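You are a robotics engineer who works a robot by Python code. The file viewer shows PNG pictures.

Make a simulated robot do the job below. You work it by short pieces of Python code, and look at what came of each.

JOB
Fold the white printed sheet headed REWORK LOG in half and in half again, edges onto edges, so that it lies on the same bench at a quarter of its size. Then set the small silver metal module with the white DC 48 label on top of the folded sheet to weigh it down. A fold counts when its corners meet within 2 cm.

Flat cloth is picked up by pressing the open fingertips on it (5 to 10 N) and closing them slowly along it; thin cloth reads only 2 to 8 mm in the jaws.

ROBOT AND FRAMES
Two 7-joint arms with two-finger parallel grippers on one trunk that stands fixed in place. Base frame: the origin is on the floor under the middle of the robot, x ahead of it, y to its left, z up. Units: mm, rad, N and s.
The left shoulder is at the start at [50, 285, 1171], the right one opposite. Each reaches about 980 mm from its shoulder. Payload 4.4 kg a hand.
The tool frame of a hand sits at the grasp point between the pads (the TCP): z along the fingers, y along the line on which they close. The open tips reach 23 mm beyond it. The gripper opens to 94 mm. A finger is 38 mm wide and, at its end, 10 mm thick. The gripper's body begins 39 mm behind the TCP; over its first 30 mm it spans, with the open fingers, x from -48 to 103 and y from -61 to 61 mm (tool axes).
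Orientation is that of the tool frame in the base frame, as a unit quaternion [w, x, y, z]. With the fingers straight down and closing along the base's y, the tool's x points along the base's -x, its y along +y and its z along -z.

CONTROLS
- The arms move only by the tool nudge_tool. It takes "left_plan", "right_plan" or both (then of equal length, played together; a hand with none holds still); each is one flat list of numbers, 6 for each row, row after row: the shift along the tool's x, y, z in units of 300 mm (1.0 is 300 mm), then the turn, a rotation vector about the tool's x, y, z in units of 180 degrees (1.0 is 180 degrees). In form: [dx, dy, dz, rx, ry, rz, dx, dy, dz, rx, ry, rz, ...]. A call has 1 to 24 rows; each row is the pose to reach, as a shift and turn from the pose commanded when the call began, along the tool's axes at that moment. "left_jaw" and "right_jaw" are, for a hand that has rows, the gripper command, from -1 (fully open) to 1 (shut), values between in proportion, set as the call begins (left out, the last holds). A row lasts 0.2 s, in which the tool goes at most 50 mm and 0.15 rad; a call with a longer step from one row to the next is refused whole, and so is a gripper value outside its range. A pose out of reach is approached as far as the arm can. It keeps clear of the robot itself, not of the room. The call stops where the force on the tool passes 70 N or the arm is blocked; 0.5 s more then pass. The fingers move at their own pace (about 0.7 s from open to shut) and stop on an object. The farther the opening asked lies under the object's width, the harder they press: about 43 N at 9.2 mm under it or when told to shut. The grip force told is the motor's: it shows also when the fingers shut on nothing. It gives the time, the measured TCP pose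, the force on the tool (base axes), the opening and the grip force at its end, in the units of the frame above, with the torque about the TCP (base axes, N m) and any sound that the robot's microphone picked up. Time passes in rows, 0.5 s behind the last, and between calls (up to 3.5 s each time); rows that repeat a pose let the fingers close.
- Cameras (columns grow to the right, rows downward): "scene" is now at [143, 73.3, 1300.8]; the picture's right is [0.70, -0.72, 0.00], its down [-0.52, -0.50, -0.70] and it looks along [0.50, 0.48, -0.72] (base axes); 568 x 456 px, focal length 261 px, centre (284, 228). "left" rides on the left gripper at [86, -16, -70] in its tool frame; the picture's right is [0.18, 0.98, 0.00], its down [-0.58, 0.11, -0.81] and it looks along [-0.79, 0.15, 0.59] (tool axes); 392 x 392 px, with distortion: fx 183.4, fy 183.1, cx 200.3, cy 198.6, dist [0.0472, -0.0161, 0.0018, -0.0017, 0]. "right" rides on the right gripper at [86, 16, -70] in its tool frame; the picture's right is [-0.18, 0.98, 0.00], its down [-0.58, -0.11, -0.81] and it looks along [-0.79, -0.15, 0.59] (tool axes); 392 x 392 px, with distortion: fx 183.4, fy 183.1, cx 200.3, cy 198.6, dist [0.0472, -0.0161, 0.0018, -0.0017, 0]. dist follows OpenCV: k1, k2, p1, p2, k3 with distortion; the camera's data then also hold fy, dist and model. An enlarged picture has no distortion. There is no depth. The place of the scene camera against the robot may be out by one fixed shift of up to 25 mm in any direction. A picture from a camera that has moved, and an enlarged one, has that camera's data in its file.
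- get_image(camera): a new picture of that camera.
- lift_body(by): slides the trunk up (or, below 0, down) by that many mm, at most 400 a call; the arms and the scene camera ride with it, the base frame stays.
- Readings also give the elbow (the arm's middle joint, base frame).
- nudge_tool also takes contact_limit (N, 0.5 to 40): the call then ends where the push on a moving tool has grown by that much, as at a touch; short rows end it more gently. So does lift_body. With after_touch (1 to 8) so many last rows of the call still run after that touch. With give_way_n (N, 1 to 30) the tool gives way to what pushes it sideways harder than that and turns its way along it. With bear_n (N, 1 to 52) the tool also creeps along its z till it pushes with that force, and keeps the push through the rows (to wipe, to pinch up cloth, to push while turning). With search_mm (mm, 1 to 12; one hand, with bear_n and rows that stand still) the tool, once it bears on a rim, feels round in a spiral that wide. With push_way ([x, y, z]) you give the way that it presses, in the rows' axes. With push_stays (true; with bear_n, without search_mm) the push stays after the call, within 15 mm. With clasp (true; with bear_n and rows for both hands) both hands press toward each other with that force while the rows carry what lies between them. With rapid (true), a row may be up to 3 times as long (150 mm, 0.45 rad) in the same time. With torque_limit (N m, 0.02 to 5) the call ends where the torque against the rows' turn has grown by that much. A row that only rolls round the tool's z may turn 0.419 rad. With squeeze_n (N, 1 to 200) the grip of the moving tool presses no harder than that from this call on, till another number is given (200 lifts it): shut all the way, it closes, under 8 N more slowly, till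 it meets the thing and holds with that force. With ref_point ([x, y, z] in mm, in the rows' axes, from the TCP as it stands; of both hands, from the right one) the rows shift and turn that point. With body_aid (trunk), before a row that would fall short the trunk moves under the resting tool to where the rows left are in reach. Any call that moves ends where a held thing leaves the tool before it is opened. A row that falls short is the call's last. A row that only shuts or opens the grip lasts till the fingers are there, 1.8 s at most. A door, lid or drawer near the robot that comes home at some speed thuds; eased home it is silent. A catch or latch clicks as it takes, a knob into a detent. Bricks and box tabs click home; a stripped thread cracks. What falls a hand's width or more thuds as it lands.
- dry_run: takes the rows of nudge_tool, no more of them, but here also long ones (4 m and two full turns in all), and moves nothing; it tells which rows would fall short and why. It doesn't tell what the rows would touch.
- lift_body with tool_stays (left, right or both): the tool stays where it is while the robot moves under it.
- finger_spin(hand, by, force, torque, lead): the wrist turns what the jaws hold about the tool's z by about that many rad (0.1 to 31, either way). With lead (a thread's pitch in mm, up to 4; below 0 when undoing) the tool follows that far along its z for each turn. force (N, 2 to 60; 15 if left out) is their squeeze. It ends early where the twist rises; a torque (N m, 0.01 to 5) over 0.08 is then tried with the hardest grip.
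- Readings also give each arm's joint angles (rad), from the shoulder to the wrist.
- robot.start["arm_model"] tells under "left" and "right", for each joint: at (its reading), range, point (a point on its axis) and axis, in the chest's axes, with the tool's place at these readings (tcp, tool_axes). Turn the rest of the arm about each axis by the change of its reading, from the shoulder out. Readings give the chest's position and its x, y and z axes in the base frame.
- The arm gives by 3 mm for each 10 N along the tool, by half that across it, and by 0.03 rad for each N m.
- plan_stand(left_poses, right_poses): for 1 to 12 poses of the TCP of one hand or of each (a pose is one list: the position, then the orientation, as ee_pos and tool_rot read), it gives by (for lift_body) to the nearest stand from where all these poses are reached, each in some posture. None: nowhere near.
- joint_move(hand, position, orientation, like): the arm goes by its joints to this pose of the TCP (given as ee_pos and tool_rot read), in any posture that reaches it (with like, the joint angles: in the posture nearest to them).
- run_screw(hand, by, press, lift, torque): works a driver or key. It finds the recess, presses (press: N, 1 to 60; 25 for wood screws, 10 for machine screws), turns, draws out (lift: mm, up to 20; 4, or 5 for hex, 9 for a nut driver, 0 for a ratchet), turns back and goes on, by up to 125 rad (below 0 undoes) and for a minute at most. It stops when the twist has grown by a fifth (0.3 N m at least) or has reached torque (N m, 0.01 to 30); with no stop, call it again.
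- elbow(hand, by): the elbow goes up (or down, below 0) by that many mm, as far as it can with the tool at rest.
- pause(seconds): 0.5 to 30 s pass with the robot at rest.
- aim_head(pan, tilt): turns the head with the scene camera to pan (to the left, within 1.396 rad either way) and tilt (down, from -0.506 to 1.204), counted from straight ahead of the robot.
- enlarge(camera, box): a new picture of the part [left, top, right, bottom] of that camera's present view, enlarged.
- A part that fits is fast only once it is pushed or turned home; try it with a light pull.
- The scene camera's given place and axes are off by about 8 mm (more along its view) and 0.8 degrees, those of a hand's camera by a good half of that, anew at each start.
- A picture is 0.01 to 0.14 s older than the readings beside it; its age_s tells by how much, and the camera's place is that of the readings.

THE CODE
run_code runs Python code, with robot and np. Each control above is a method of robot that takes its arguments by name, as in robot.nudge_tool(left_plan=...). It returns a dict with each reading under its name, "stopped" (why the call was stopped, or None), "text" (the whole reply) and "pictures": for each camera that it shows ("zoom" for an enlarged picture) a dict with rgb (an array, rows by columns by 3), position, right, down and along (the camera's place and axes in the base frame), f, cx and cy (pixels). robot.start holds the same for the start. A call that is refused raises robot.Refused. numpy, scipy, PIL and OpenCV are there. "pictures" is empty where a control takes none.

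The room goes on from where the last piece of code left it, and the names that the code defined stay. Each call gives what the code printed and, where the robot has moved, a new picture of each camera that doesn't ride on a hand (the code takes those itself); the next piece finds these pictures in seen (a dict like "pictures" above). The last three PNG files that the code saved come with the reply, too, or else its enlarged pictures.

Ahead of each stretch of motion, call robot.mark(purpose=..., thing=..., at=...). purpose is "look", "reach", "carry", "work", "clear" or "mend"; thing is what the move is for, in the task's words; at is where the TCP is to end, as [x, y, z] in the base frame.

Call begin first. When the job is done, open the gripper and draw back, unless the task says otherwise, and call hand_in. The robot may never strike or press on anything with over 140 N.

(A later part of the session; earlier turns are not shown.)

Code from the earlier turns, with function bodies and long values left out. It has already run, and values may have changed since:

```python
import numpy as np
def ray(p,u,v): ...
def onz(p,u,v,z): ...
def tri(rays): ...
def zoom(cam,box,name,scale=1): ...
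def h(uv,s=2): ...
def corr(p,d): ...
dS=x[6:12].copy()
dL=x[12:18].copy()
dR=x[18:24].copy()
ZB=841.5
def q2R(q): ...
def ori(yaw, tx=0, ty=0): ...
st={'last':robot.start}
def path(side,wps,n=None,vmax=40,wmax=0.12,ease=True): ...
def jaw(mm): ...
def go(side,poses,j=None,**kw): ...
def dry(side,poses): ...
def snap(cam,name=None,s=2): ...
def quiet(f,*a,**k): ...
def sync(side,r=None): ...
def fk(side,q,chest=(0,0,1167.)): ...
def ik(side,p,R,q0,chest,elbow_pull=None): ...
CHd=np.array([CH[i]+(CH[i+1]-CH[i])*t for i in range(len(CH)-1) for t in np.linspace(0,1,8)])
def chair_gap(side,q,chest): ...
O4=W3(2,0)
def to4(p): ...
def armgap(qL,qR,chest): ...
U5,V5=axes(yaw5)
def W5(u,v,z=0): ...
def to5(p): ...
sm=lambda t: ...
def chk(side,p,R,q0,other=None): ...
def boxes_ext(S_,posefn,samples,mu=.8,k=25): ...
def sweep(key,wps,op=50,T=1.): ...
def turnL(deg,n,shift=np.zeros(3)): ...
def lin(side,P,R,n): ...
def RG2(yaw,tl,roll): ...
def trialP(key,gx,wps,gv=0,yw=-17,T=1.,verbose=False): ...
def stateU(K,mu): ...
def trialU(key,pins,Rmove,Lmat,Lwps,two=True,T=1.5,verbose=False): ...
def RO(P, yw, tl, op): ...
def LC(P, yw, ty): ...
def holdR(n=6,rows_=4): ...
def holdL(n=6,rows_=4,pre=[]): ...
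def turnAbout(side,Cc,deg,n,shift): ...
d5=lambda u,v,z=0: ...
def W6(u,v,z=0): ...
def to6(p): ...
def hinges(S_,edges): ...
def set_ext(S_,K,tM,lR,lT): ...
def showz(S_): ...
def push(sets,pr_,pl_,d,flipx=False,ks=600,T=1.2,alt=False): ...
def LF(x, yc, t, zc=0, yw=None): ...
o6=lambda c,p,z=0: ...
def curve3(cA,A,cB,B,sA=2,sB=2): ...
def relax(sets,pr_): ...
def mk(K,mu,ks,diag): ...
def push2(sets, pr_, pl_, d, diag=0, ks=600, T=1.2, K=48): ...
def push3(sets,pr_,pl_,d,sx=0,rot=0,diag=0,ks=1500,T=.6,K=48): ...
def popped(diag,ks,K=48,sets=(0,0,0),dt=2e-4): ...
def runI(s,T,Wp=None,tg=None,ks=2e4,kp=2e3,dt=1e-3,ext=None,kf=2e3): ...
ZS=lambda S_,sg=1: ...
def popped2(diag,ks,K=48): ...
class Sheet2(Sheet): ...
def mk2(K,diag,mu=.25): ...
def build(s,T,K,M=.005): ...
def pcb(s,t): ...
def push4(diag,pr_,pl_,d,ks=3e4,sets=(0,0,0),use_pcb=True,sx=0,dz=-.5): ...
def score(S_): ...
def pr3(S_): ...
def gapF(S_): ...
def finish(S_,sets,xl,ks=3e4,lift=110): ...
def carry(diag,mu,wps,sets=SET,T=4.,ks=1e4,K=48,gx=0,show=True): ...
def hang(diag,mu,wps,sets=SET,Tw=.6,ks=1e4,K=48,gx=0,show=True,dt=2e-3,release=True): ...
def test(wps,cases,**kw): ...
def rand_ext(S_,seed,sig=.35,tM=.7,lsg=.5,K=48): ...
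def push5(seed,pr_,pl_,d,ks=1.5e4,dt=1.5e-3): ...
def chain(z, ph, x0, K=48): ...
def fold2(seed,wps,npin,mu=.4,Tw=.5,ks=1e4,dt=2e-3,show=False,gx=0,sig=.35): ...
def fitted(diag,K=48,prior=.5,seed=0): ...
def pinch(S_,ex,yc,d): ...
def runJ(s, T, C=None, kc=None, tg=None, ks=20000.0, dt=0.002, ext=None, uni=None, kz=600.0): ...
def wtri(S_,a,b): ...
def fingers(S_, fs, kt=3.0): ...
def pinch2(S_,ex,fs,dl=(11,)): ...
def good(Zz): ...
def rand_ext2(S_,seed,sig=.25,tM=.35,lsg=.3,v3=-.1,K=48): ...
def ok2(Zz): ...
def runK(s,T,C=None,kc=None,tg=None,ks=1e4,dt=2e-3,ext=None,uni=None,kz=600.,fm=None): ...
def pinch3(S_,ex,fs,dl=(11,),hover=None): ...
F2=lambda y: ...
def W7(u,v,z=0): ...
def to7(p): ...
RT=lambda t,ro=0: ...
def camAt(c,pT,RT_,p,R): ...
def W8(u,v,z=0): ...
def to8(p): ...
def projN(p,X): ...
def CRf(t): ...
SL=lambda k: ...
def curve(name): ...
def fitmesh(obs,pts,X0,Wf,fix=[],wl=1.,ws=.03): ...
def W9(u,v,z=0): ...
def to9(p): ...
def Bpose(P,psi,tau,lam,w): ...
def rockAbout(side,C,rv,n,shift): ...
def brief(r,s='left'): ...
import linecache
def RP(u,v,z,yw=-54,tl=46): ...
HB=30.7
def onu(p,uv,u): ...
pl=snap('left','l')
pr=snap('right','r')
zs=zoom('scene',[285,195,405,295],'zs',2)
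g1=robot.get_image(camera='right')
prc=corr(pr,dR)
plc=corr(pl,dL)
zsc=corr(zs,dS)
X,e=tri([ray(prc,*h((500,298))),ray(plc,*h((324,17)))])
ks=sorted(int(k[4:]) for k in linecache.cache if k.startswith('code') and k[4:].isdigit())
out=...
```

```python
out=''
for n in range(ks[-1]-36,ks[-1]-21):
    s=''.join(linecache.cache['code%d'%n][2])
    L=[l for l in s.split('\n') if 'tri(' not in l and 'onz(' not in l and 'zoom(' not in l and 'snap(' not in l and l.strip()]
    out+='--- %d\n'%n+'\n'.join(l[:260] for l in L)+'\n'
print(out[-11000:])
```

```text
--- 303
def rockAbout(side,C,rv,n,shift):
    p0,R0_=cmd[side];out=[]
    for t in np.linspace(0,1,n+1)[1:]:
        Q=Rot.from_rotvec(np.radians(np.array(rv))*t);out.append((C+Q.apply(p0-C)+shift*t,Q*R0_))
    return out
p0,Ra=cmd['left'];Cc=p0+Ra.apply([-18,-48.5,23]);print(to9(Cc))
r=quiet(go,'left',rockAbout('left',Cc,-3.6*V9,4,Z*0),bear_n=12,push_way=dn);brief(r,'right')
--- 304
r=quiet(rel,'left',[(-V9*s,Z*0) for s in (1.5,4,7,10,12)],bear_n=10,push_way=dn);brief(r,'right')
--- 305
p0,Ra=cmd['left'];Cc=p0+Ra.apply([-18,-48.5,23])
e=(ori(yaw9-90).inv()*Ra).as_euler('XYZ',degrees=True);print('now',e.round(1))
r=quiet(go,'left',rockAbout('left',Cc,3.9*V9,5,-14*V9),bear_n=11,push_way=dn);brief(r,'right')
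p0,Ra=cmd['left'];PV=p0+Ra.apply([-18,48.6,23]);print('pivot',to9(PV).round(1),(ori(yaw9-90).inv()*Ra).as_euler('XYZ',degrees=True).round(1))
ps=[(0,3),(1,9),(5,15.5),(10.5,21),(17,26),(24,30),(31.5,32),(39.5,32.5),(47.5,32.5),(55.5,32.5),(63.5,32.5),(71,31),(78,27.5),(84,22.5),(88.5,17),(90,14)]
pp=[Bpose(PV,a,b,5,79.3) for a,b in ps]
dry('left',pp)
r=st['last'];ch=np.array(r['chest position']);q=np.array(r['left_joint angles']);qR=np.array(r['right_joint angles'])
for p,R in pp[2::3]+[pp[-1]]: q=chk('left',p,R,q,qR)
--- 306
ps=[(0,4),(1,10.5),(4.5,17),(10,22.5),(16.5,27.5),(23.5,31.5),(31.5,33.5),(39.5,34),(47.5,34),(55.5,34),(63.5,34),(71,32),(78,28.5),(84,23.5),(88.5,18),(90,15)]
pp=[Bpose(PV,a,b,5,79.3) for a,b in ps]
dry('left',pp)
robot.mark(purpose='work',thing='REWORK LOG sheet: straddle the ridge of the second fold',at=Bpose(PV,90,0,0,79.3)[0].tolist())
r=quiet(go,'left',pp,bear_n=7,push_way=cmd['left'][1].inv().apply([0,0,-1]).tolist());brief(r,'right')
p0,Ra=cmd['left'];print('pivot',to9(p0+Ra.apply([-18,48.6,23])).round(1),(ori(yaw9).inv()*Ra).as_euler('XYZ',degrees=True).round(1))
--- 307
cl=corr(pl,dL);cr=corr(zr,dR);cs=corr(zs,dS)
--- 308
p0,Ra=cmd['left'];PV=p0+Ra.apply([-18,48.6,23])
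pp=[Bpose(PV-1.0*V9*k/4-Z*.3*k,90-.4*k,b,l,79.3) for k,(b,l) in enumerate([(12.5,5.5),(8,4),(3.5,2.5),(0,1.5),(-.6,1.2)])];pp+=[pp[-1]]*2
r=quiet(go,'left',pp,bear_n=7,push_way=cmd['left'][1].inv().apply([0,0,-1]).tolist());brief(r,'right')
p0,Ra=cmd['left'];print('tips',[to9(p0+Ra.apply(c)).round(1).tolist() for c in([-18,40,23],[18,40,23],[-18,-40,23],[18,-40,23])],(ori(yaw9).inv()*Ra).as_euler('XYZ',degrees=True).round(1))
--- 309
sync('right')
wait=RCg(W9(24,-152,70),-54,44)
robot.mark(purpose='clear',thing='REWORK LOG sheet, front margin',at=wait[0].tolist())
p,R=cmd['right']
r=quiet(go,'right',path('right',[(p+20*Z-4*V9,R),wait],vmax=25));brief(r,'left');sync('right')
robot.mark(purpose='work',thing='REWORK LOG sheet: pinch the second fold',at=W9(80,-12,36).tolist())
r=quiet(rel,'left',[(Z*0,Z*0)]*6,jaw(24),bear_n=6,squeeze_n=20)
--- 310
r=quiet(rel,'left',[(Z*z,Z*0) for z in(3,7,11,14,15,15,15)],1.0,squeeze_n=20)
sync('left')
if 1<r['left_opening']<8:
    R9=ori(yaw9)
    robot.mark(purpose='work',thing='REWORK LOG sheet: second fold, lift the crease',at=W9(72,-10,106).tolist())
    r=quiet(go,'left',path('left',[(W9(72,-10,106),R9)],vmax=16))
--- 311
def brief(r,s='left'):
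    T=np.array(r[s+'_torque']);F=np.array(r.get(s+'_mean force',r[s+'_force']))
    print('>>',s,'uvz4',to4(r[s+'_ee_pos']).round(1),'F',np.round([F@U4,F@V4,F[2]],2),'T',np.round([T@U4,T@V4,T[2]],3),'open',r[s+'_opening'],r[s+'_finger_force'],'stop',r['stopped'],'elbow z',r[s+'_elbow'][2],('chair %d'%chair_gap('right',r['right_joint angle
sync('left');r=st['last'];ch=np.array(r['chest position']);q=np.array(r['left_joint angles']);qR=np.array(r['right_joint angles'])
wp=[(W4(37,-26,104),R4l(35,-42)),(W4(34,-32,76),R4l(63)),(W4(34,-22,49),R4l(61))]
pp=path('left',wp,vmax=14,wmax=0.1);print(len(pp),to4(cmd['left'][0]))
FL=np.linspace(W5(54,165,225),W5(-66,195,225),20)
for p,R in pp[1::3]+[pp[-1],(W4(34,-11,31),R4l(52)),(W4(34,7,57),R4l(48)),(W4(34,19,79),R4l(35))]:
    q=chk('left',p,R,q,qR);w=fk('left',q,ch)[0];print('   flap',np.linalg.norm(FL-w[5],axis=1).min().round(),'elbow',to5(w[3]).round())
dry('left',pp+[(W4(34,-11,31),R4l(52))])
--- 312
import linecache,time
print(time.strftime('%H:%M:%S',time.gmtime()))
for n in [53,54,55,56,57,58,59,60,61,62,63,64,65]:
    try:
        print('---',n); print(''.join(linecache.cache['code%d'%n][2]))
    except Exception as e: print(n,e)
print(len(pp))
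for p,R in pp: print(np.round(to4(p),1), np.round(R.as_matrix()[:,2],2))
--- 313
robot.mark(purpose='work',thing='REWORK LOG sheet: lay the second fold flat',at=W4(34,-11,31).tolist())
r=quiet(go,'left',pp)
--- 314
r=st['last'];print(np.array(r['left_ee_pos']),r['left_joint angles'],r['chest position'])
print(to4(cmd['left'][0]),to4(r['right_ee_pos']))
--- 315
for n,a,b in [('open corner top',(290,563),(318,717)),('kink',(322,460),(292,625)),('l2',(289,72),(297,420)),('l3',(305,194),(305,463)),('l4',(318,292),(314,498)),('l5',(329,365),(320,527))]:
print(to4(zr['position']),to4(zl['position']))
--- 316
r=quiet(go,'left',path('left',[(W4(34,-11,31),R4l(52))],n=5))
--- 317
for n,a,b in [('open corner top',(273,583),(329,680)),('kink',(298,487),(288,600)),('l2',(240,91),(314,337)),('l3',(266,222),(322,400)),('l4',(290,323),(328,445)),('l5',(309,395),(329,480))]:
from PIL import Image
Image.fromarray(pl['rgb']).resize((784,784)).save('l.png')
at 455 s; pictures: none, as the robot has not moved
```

```python
r=st['last'];ch=np.array(r['chest position']);qL=np.array(r['left_joint angles']);qR=np.array(r['right_joint angles'])
def brief(r,s='left'):
    T=np.array(r[s+'_torque']);F=np.array(r.get(s+'_mean force',r[s+'_force']))
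    print('>>',s,'uvz5',to5(r[s+'_ee_pos']).round(1),'F',np.round([F@U5,F@V5,F[2]],2),'T',np.round([T@U5,T@V5,T[2]],3),'open',r[s+'_opening'],r[s+'_finger_force'],'stop',r['stopped'],'elbow z',r[s+'_elbow'][2],('chair %d'%chair_gap('right',r['right_joint angles'],np.array(r['chest position'])) if s=='right' else ''))
print('chair',np.round([to5(c) for c in CHd[::max(1,len(CHd)//10)]]).tolist())
print('left arm',np.round([to5(x) for x in fk('left',qL,ch)[0]]).tolist());print('right arm',np.round([to5(x) for x in fk('right',qR,ch)[0]]).tolist())
for s in('left','right'): print([j['range'] for j in robot.start['arm_model'][s]['joints']] if 'joints' in robot.start['arm_model'][s] else robot.start['arm_model'][s].keys())
def RT(u,v,z,t,yw=-58): return (W5(u,v,z),ori(yw,-t))
q=qR.copy()
for a in [(5,-220,80,52),(15,-265,35,68),(20,-268,-12,80),(20,-218,-18,80),(20,-216,28,80),(18,-215,100,58),(15,-190,175,28),(15,-150,195,12),(15,-115,198,0),(12,-112,150,35),(10,-110,90,55),(8,-108,50,60),(5,-108,25,60),(5,-120,18,72)]:
    print(a,end=' ');q=chk('right',*RT(*a),q);print('      elbow',to5(fk('right',q,ch)[0][3]).round())
```

```text
chair [[165.0, -239.0, -112.0], [158.0, -258.0, -12.0], [157.0, -268.0, 45.0], [162.0, -274.0, 88.0], [170.0, -275.0, 108.0], [180.0, -275.0, 126.0], [197.0, -274.0, 145.0], [217.0, -271.0, 155.0], [239.0, -268.0, 164.0], [278.0, -260.0, 170.0], [307.0, -254.0, 172.0], [344.0, -247.0, 172.0]]
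left arm [[-216.0, -551.0, 345.0], [-275.0, -504.0, 345.0], [-273.0, -381.0, 315.0], [-249.0, -96.0, 247.0], [-127.0, -51.0, 250.0], [139.0, 3.0, 267.0], [139.0, 2.0, 212.0]]
right arm [[110.0, -815.0, 345.0], [168.0, -862.0, 345.0], [224.0, -751.0, 324.0], [337.0, -484.0, 271.0], [234.0, -408.0, 248.0], [-4.0, -283.0, 207.0], [-2.0, -244.0, 168.0]]
dict_keys(['at', 'range', 'point', 'axis', 'slides', 'tcp', 'tool_axes'])
dict_keys(['at', 'range', 'point', 'axis', 'slides', 'tcp', 'tool_axes'])
(5, -220, 80, 52) [   5. -220.   80.] err 0.0 chair 159.0 arms 255.0 q [ 1.35 -0.16 -1.81  1.7  -2.74  1.3  -0.  ] wrist [ -11. -347.  180.]
      elbow [ 354. -497.  251.]
(15, -265, 35, 68) [  15. -265.   35.] err 1.3 chair 141.0 arms 318.0 q [ 1.72 -0.4  -2.31  1.8  -2.86  1.32  0.77] wrist [  -5. -413.  100.]
      elbow [ 269. -456.  389.]
(20, -268, -12, 80) [  20. -268.  -12.] err 15.8 chair 131.0 arms 346.0 q [ 1.61 -0.4  -2.34  1.74 -2.86  1.42  0.74] wrist [ -11. -413.   64.]
      elbow [ 270. -454.  345.]
(20, -218, -18, 80) [  20. -218.  -18.] err 16.3 chair 137.0 arms 322.0 q [ 1.58 -0.4  -2.32  1.6  -2.86  1.29  0.67] wrist [  -8. -363.   60.]
      elbow [ 270. -454.  333.]
(20, -216, 28, 80) [  20. -216.   28.] err 12.6 chair 139.0 arms 286.0 q [ 1.67 -0.4  -2.29  1.66 -2.86  1.32  0.7 ] wrist [  -8. -366.   95.]
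      elbow [ 269. -455.  370.]
(18, -215, 100, 58) [  18. -215.  100.] err 0.0 chair 153.0 arms 241.0 q [ 1.81 -0.32 -2.14  1.74 -2.62  1.1   0.51] wrist [   1. -351.  186.]
      elbow [ 297. -471.  428.]
(15, -190, 175, 28) [  15. -190.  175.] err 0.0 chair 189.0 arms 177.0 q [ 1.75 -0.23 -1.79  1.53 -1.87  1.16 -0.25] wrist [   6. -265.  318.]
      elbow [ 330. -480.  414.]
(15, -150, 195, 12) [  15. -150.  195.] err 0.0 chair 217.0 arms 128.0 q [ 1.69 -0.32 -1.68  1.21 -1.59  1.36 -0.58] wrist [  11. -183.  353.]
      elbow [ 295. -464.  389.]
(15, -115, 198, 0) [  15. -115.  198.] err 12.0 chair 213.0 arms 98.0 q [ 1.6  -0.4  -1.57  0.97 -1.54  1.53 -0.76] wrist [  27. -131.  360.]
      elbow [ 265. -453.  357.]
(12, -112, 150, 35) [  12. -112.  150.] err 0.0 chair 177.0 arms 127.0 q [ 1.55 -0.31 -1.71  1.28 -2.12  1.16 -0.38] wrist [   1. -204.  283.]
      elbow [ 301. -463.  335.]
(10, -110, 90, 55) [  10. -110.   90.] err 0.0 chair 125.0 arms 181.0 q [ 1.43 -0.29 -1.84  1.35 -2.66  1.06 -0.05] wrist [  -6. -242.  183.]
      elbow [ 307. -470.  283.]
(8, -108, 50, 60) [   8. -108.   50.] err 0.0 chair 105.0 arms 217.0 q [ 1.35 -0.3  -1.9   1.31 -2.85  1.03  0.06] wrist [  -9. -247.  131.]
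      elbow [ 298. -473.  253.]
(5, -108, 25, 60) [   5. -108.   25.] err 0.0 chair 101.0 arms 237.0 q [ 1.34 -0.33 -1.96  1.27 -2.86  1.    0.11] wrist [ -12. -247.  106.]
      elbow [ 288. -471.  248.]
(5, -120, 18, 72) [   5. -120.   18.] err 8.7 chair 116.0 arms 249.0 q [ 1.51 -0.4  -2.18  1.33 -2.86  1.03  0.44] wrist [ -11. -268.   92.]
      elbow [ 267. -455.  310.]
at 455 s; pictures: none, as the robot has not moved
```

```python
zr=zoom('right',[30,30,290,240],'zr',2)
zl=zoom('left',[60,0,240,110],'zl',2)
zs2=zoom('scene',[300,225,385,290],'zs2',2)
```

```text
at 455 s; pictures: zr.png, zl.png, zs2.png
```

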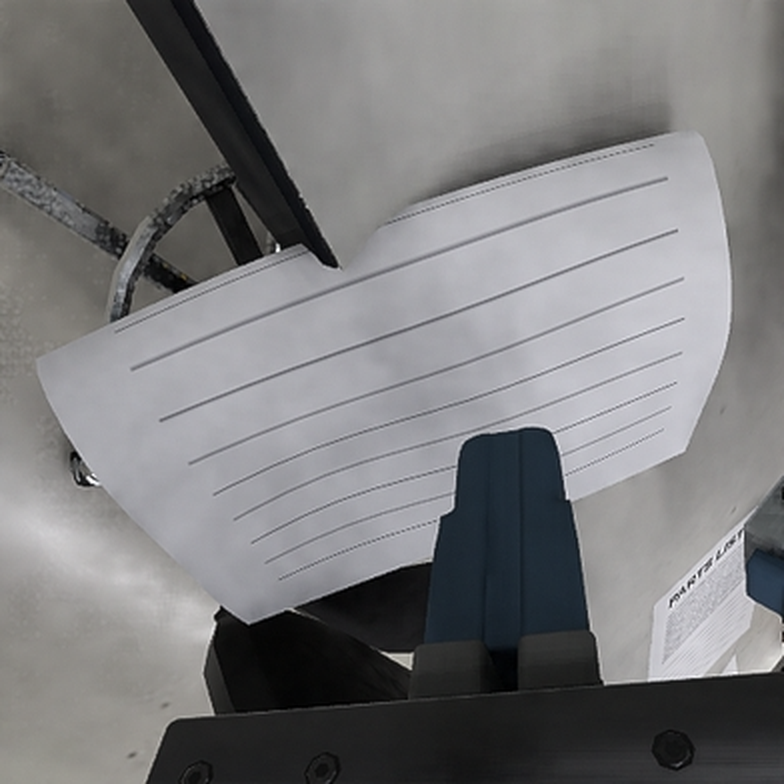

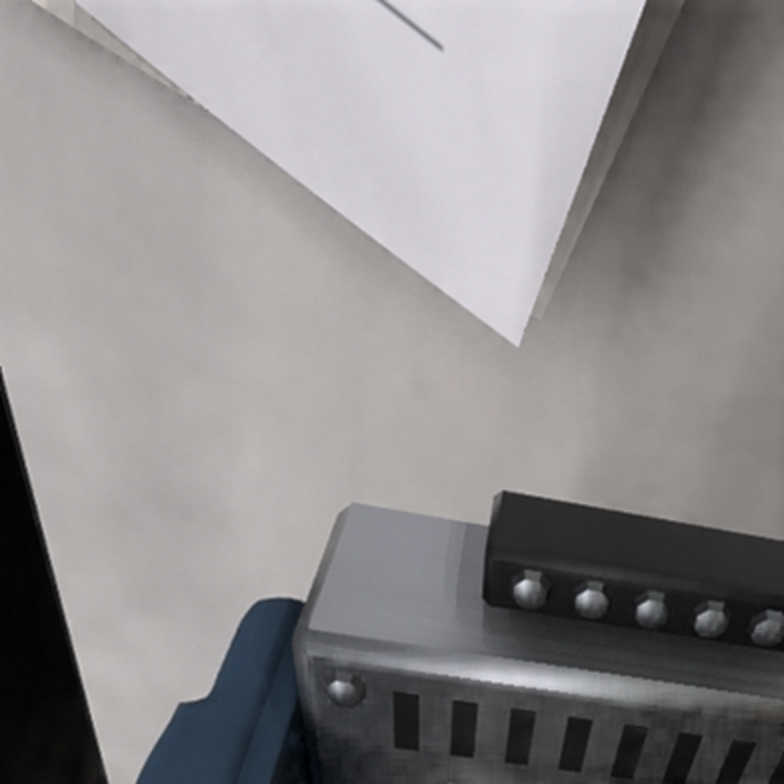

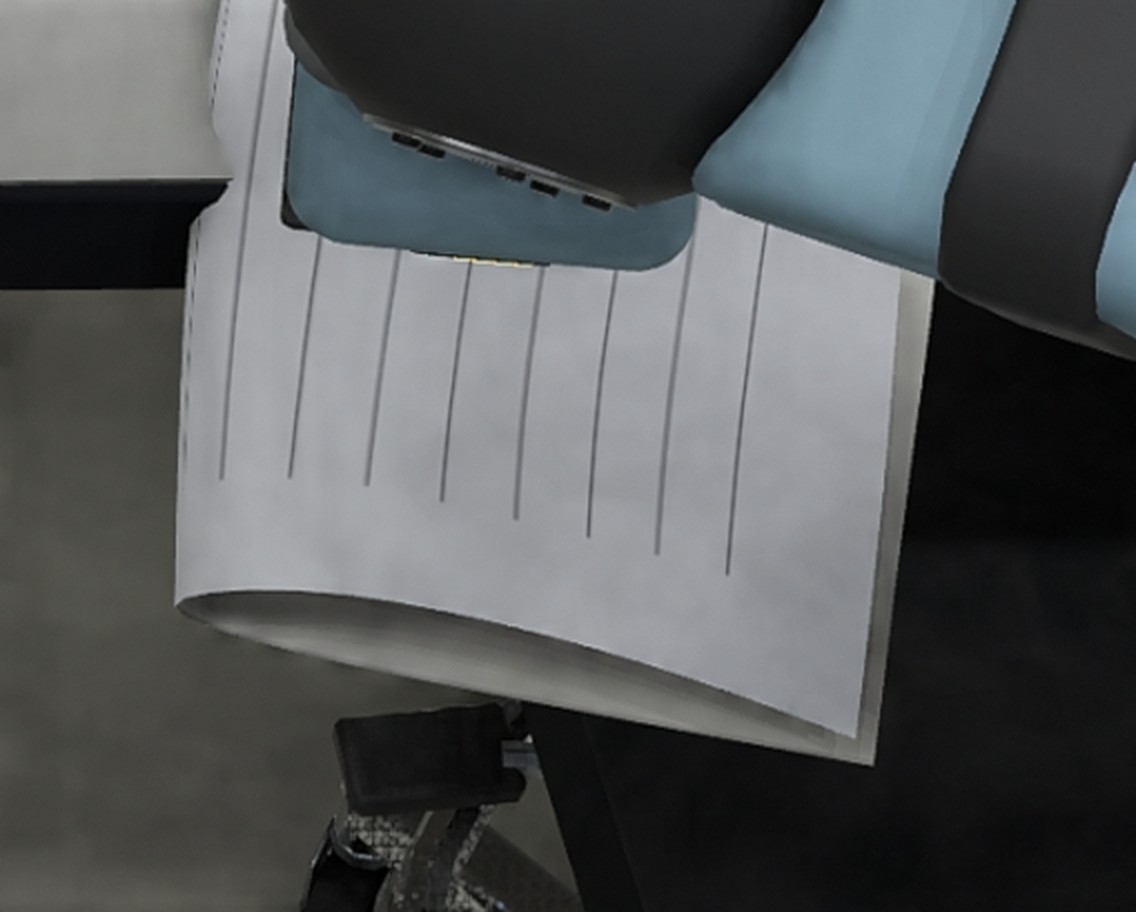

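```python
Rp=ori(-44)
PP=W5(64,-60,HB+1)
robot.mark(purpose='mend',thing='REWORK LOG sheet: pin it with the DC 48 module so it cannot slide off the bench',at=PP.tolist())
pp=path('left',[(W5(85,-42,98),ori(-42)),(W5(64,-58,74),Rp)],vmax=20)
q=qL.copy();g=[]
for p,R in pp+[(PP,Rp)]:
    q=ik('left',p,R,q,ch);g.append(int(armgap(q,qR,ch)))
print(g);dry('left',pp+[(PP,Rp)])
r=quiet(go,'left',pp)
if not r['stopped']:
    r=quiet(go,'left',[(W5(64,-60,z),Rp) for z in(66,56,46,39,35,HB+2)],contact_limit=4)
pl=snap('left','l');pr=snap('right','r');zs=zoom('scene',[285,195,405,295],'zs',2)
```

```text
[212, 210, 206, 202, 196, 188, 179, 175, 148]
every row is in reach
>> left uvz5 [ 65.2 -58.9  72.5] F [ 0.08  0.58 -1.1 ] T [0.006 0.008 0.01 ] open 79.6 42.5 stop None elbow z 1077.4 
>> left uvz5 [ 63.6 -60.9  32.5] F [ 0.72 -0.07 -0.4 ] T [ 0.008 -0.006  0.01 ] open 79.6 42.8 stop None elbow z 1059.7
at 460 s; pictures: scene, l.png, r.png, zs.png
```

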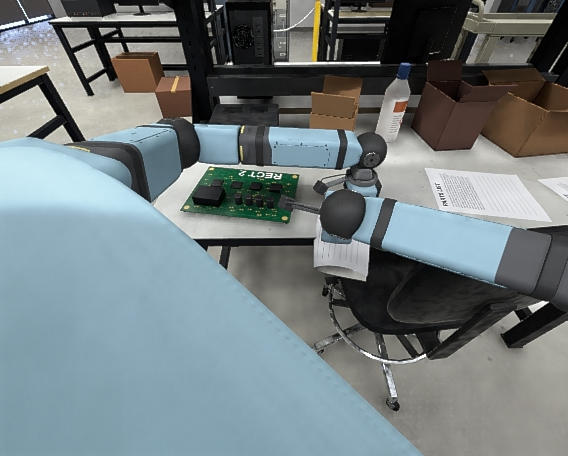

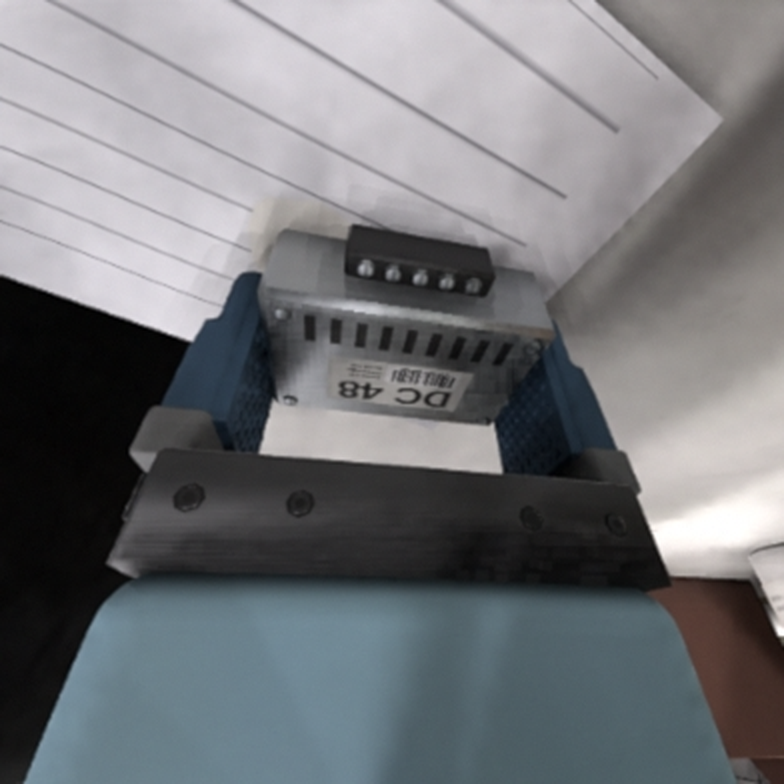

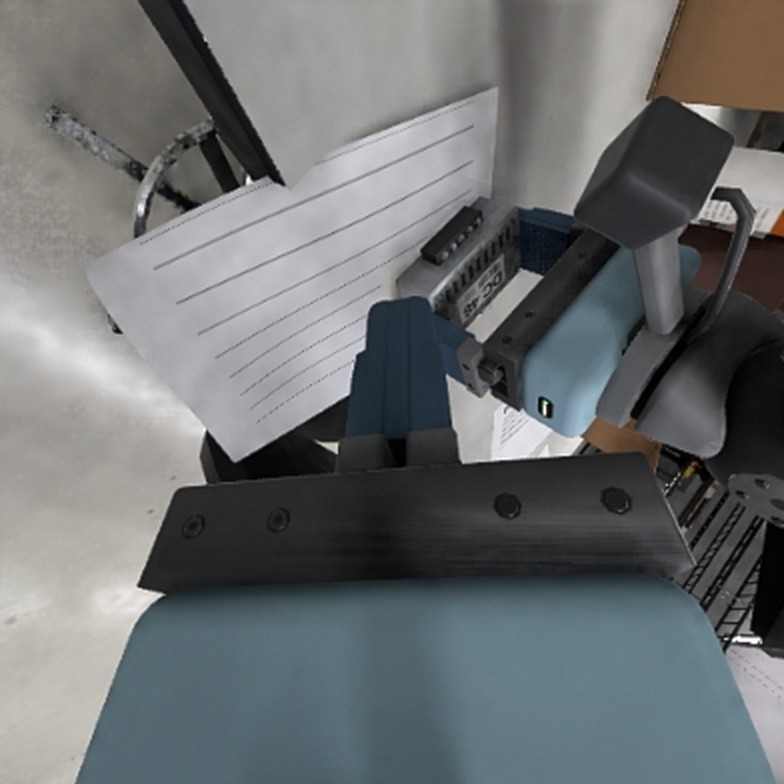

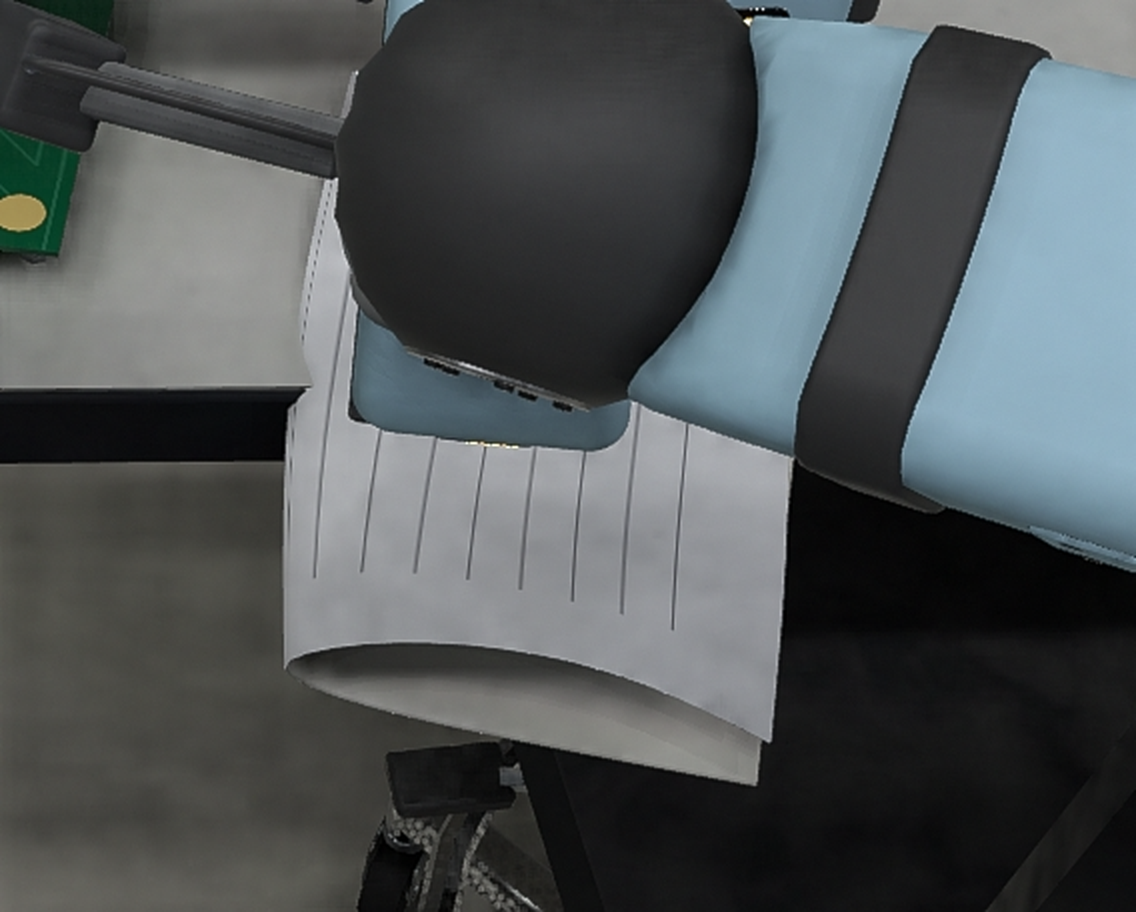

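```python
prc=corr(pr,dR);plc=corr(pl,dL);zsc=corr(zs,dS)
for n,a,b in [('front crease corner',(85,273),(285,666)),('front open top',(236,462),(770,742)),('l2',(154,269),(314,578)),('l3',(176,303),(361,572)),('l4',(198,333),(415,573)),('l5',(215,357),(468,579)),('l7',(240,395),(572,601)),('l9',(256,423),(673,629))]:
    X,e=tri([ray(prc,*h(a)),ray(zsc,*h(b))]);print(n,to5(X).round(1),e)
X,e=tri([ray(prc,*h((498,86))),ray(plc,*h((723,120))),ray(zsc,*h((357,71)))]);print('back crease corner',to5(X).round(1),e)
for a,b in[((474,125),(619,131)),((471,161),(566,197))]:
    X,e=tri([ray(prc,*h(a)),ray(plc,*h(b))]);print('line back',to5(X).round(1),e)
def onv5(p,uv,v):
    o,d=ray(p,*h(uv)); t=(v-(o-O4)@V5)/(d@V5); return to5(o+t*d)
for uv in[(330,651),(420,643),(520,653),(330,690),(420,716),(520,739),(756,786)]:
    print(uv,[onv5(zsc,uv,v).round(1).tolist() for v in(-214,-222)])
r=st['last'];ch=np.array(r['chest position']);qL=np.array(r['left_joint angles']);qR=np.array(r['right_joint angles'])
for yw in(-58,-52):
  for t in (55,60,64):
    q=qR.copy()
    for a in [(5,-220,80,52),(10,-255,30,t),(12,-220,0,t)]: q=ik('right',*RT(*a,yw),q,ch)
    print(yw,t,end=' ');chk('right',*RT(12,-220,0,t,yw),q)
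    _=dry('right',[RT(5,-235,70,52,yw),RT(10,-262,20,t,yw),RT(12,-220,0,t,yw)])
```

```text
front crease corner [ -27.5 -216.7  -14.5] [0.8, 0.8]
front open top [  87.  -235.5   -6.3] [2.1, 2.1]
l2 [ -22.  -198.9   -1.5] [1.4, 1.4]
l3 [ -11.1 -201.3    4.9] [1.7, 1.7]
l4 [   1.8 -202.8    7.6] [1.9, 1.9]
l5 [  14.5 -204.3    8.3] [2.1, 2.1]
l7 [  39.8 -207.9    6.8] [2.3, 2.3]
l9 [  64.2 -212.     3.5] [2.6, 2.6]
back crease corner [-9.1 -6.1  1. ] [2.0, 1.1, 2.8]
line back [  0.4 -26.6  -1.3] [0.3, 0.3]
line back [ 17.6 -27.5  -3.6] [0.0, 0.0]
(330, 651) [[-15.9, -214.0, -9.9], [-17.0, -222.0, 0.9]]
(420, 643) [[5.6, -214.0, -3.8], [4.1, -222.0, 6.9]]
(520, 653) [[30.2, -214.0, -4.8], [28.2, -222.0, 5.9]]
(330, 690) [[-14.4, -214.0, -26.4], [-15.4, -222.0, -15.2]]
(420, 716) [[9.4, -214.0, -34.6], [7.8, -222.0, -23.3]]
(520, 739) [[35.7, -214.0, -41.3], [33.6, -222.0, -29.8]]
(756, 786) [[98.3, -214.0, -54.0], [94.8, -222.0, -42.3]]
-58 55 [  12. -220.    0.] err 0.0 chair 141.0 arms 250.0 q [ 1.36 -0.21 -2.04  1.61 -2.86  1.18  0.23] wrist [  -4. -352.   93.]
every row is in reach
-58 60 [  12. -220.    0.] err 0.0 chair 148.0 arms 250.0 q [ 1.52 -0.32 -2.22  1.62 -2.86  1.16  0.51] wrist [  -5. -359.   81.]
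every row is in reach
-58 64 [  12. -220.    0.] err 0.7 chair 149.0 arms 249.0 q [ 1.61 -0.4  -2.31  1.62 -2.86  1.18  0.67] wrist [  -6. -364.   73.]
every row is in reach
-52 55 [  12. -220.    0.] err 0.0 chair 137.0 arms 250.0 q [ 1.43 -0.21 -2.09  1.63 -2.86  1.07  0.26] wrist [  10. -353.   93.]
every row is in reach
-52 60 [  12. -220.    0.] err 0.1 chair 145.0 arms 250.0 q [ 1.66 -0.4  -2.34  1.63 -2.86  1.03  0.68] wrist [   9. -360.   81.]
every row is in reach
-52 64 [  12. -220.    0.] err 2.9 chair 146.0 arms 247.0 q [ 1.65 -0.4  -2.33  1.63 -2.86  1.08  0.66] wrist [   4. -361.   81.]
right hand would fall short: row 2, 3 (row 2: joint 2, 5 at its end (1 is at the shoulder); short by 10.0 mm and 0.035 rad; another posture of the arm reaches the last pose; with body_aid the robot looks for a place from which the rows are in reach)
at 460 s; pictures: scene
```

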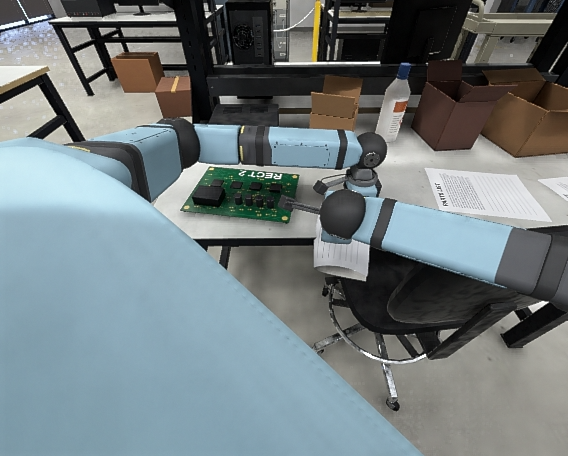

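```python
robot.mark(purpose='mend',thing='REWORK LOG sheet: take its overhanging edge to fold it again',at=W5(3,-207,-15).tolist())
sync('right')
pp=path('right',[RT(1,-212,84,49,-55),RT(3,-242,50,54),RT(3,-238,2,56)],vmax=18)
dry('right',pp)
r=quiet(go,'right',pp,-1.0);brief(r,'left')
pl=snap('left','l');pr=snap('right','r');zs=zoom('scene',[285,195,405,295],'zs',2)
```

```text
every row is in reach
>> right uvz5 [   3.1 -237.3    0.7] F [ 0.16  0.51 -0.4 ] T [ 0.001 -0.014  0.01 ] open 93.8 0.0 stop None elbow z 1114.0 chair 154
>> left uvz5 [ 63.6 -60.5  32. ] F [ 0.31 -0.25 -0.6 ] T [-0.027 -0.017 -0.02 ] open 79.6 43.1 stop None elbow z 1065.0
at 462 s; pictures: scene, l.png, r.png, zs.png
```

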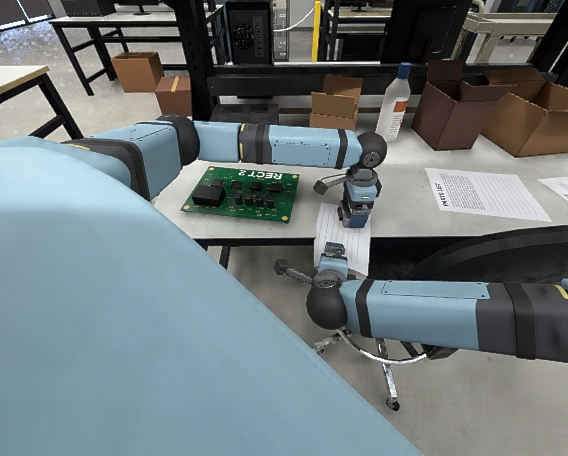

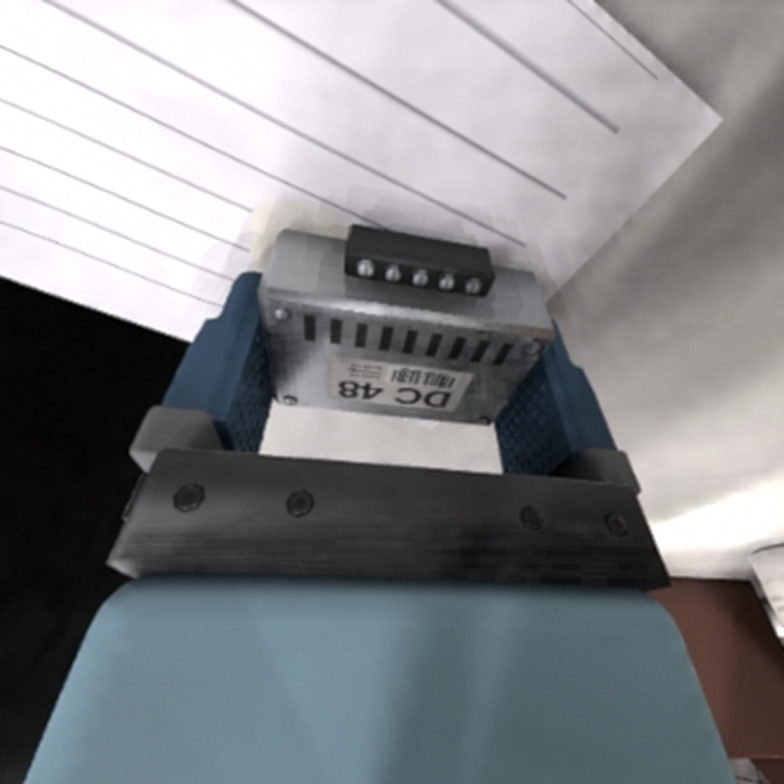

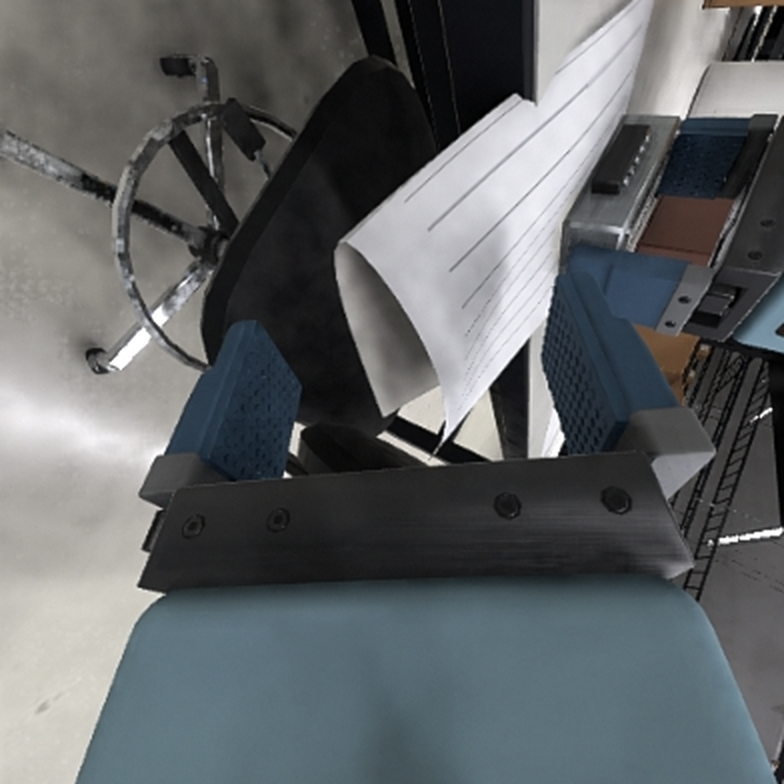

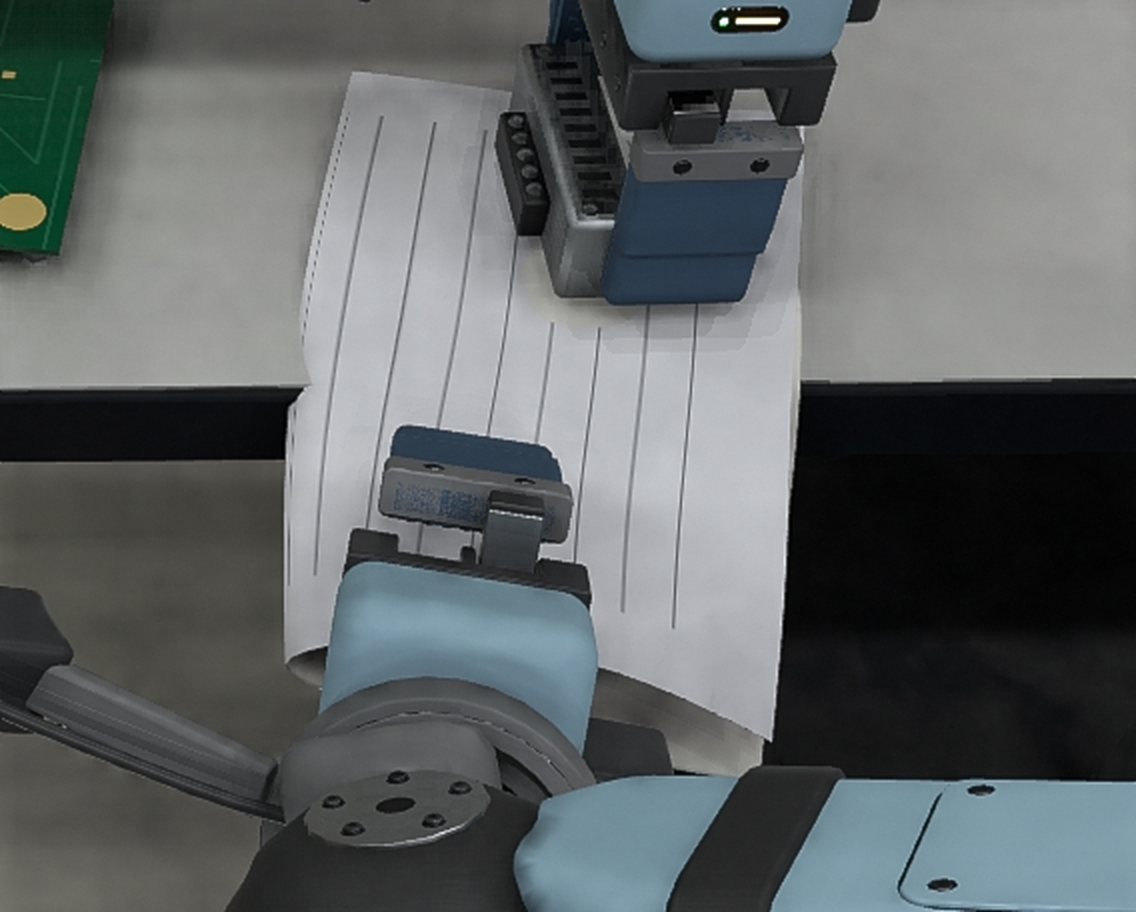

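```python
pr2=corr(pr,dR);zsc2=corr(zs,dS)
for n,a,b in [('front crease corner',(85,273),(338,241)),('front open top',(236,462),(443,440)),('l2',(154,269),(429,230)),('l3',(176,303),(450,270)),('l4',(198,333),(463,307))]:
    X,e=tri([ray(prc,*h(a)),ray(pr2,*h(b))]);print(n,to5(X).round(1),e)
X,e=tri([ray(zsc,*h((756,786))),ray(pr2,*h((385,416)))]);print('lower open',to5(X).round(1),e)
def onu5(p,uv,u):
    o,d=ray(p,*h(uv)); t=(u-(o-O4)@U5)/(d@U5); return to5(o+t*d)
def curvetri(c1,P1,c2,P2):
    P2=np.array(P2,float);T=np.linspace(0,len(P2)-1,200);Q=np.c_[np.interp(T,range(len(P2)),P2[:,0]),np.interp(T,range(len(P2)),P2[:,1])]
    for a in P1:
        best=min((tri([ray(c1,*h(a)),ray(c2,*h(b))]) for b in Q),key=lambda x:x[1][0]);print(a,to5(best[0]).round(1),best[1])
print('lower');curvetri(zsc,[(330,690),(420,716),(520,739),(620,759)],pr2,[(338,241),(335,262),(340,295),(350,330),(365,372),(385,416)])
print('upper');curvetri(zsc,[(330,651),(420,643),(520,653),(620,680)],pr2,[(338,241),(358,250),(380,273),(405,310),(428,352),(441,390),(443,440)])
```

```text
front crease corner [ -24.5 -217.5  -27.6] [0.8, 0.8]
front open top [ 7.330e+01 -2.319e+02  2.000e-01] [4.0, 4.0]
l2 [ -20.2 -199.5   -8. ] [0.6, 0.6]
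l3 [  -9.3 -202.2   -1. ] [0.6, 0.6]
l4 [   3.4 -204.1    3. ] [0.9, 0.9]
lower open [  95.5 -221.9  -47.1] [2.7, 2.7]
lower
(330, 690) [ -12.9 -204.2  -42.7] [1.5, 1.5]
(420, 716) [  15.  -185.8  -74.7] [0.0, 0.0]
(520, 739) [  47.9 -169.5 -105.4] [0.0, 0.0]
(620, 759) [  83.2 -153.1 -135.2] [0.0, 0.0]
upper
(330, 651) [-1.670e+01 -2.243e+02  1.000e-01] [2.3, 2.3]
(420, 643) [   7.9 -205.8  -19.3] [2.7, 2.7]
(520, 653) [  37.1 -188.3  -40.3] [0.6, 0.6]
(620, 680) [  54.2 -219.4   -5.4] [0.0, 0.0]
at 462 s; pictures: none, as the robot has not moved
```

```python
pp=path('right',[RT(4,-229,-12,56),RT(5,-206,-15,56)],n=6)
r=quiet(go,'right',pp,jaw(64))
pr=snap('right','r');zr=zoom('right',[110,90,300,260],'zr',2);pl=snap('left','l')
```

```text
>> right uvz5 [   5.1 -205.3  -16.3] F [ 0.48 -0.52 -0.4 ] T [-0.003  0.028  0.   ] open 63.9 0.1 stop None elbow z 1107.0 chair 134
at 464 s; pictures: scene, r.png, zr.png, l.png
```

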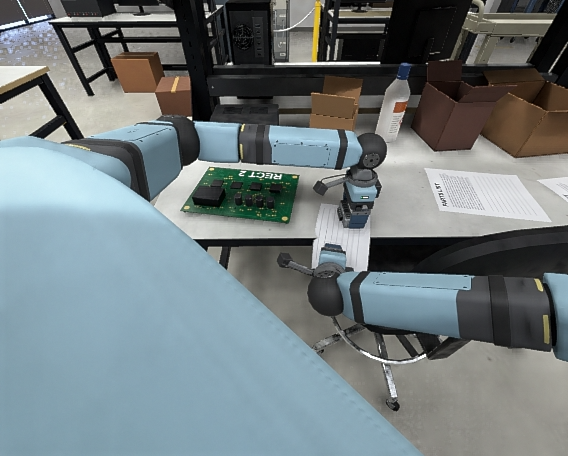

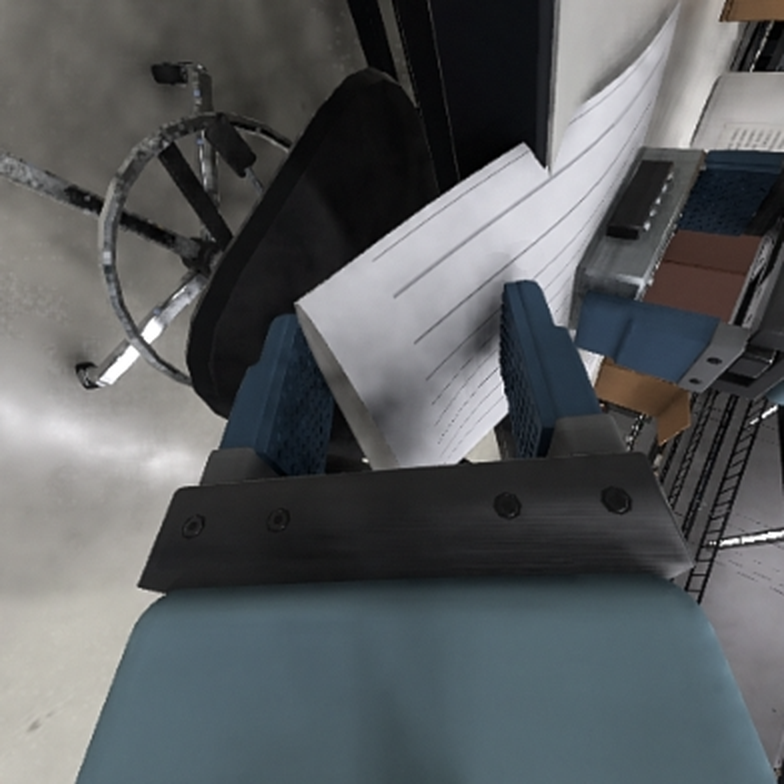

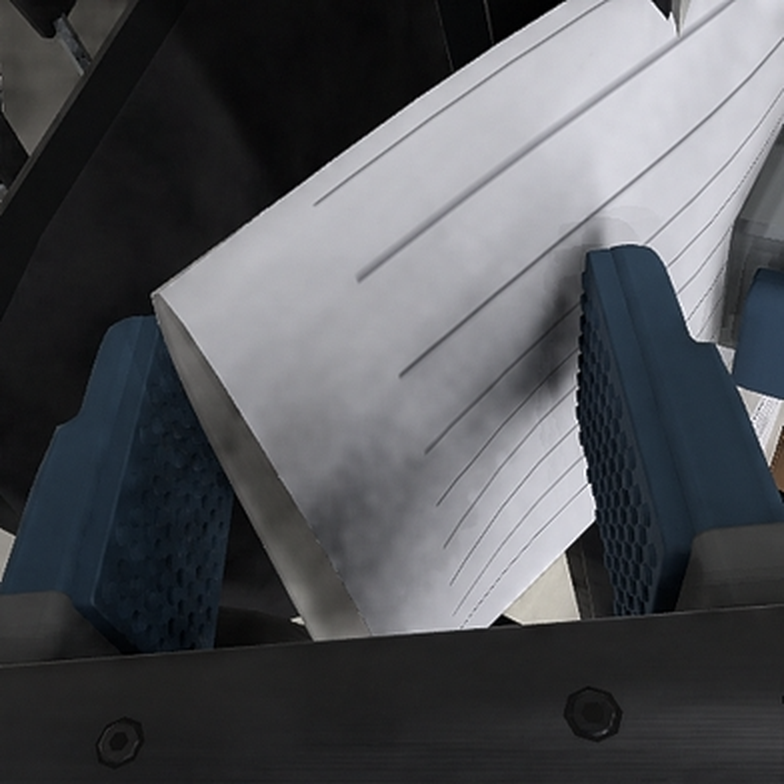

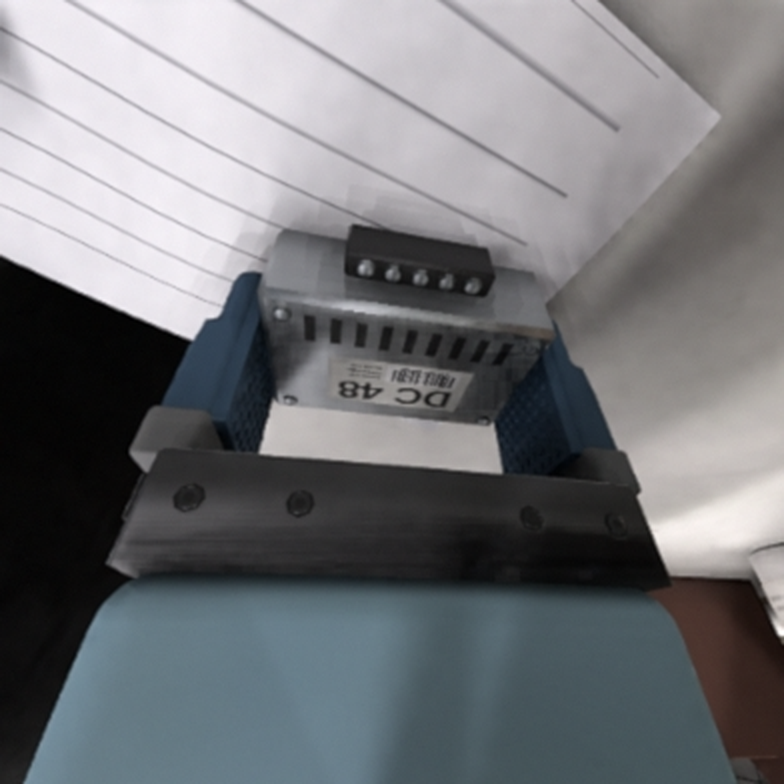

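```python
def toTool(P5,side='right'):
    r=st['last'];return q2R(r[side+'_tool_rot']).inv().apply(W5(*P5)-np.array(r[side+'_ee_pos']))
prc=corr(pr,dR)
for u in(-24,-29): c=onu5(prc,(296,303),u);print(c.round(1),toTool(c).round(1))
r=quiet(go,'right',path('right',[RT(5,-205,0,56),RT(5,-207,18,56)],n=5),jaw(30))
pr=snap('right','r');zr=zoom('right',[110,90,300,260],'zr',2)
prc=corr(pr,dR)
```

```text
[ -24.  -209.9  -41.4] [ 28.4 -25.2   7.3]
[ -29.  -212.7  -35.4] [ 33.  -22.1   1.1]
>> right uvz5 [   5.5 -208.3   17.3] F [-0.38 -0.47 -0.7 ] T [-0.039 -0.033  0.02 ] open 29.8 0.1 stop None elbow z 1124.8 chair 141
at 466 s; pictures: scene, r.png, zr.png
```

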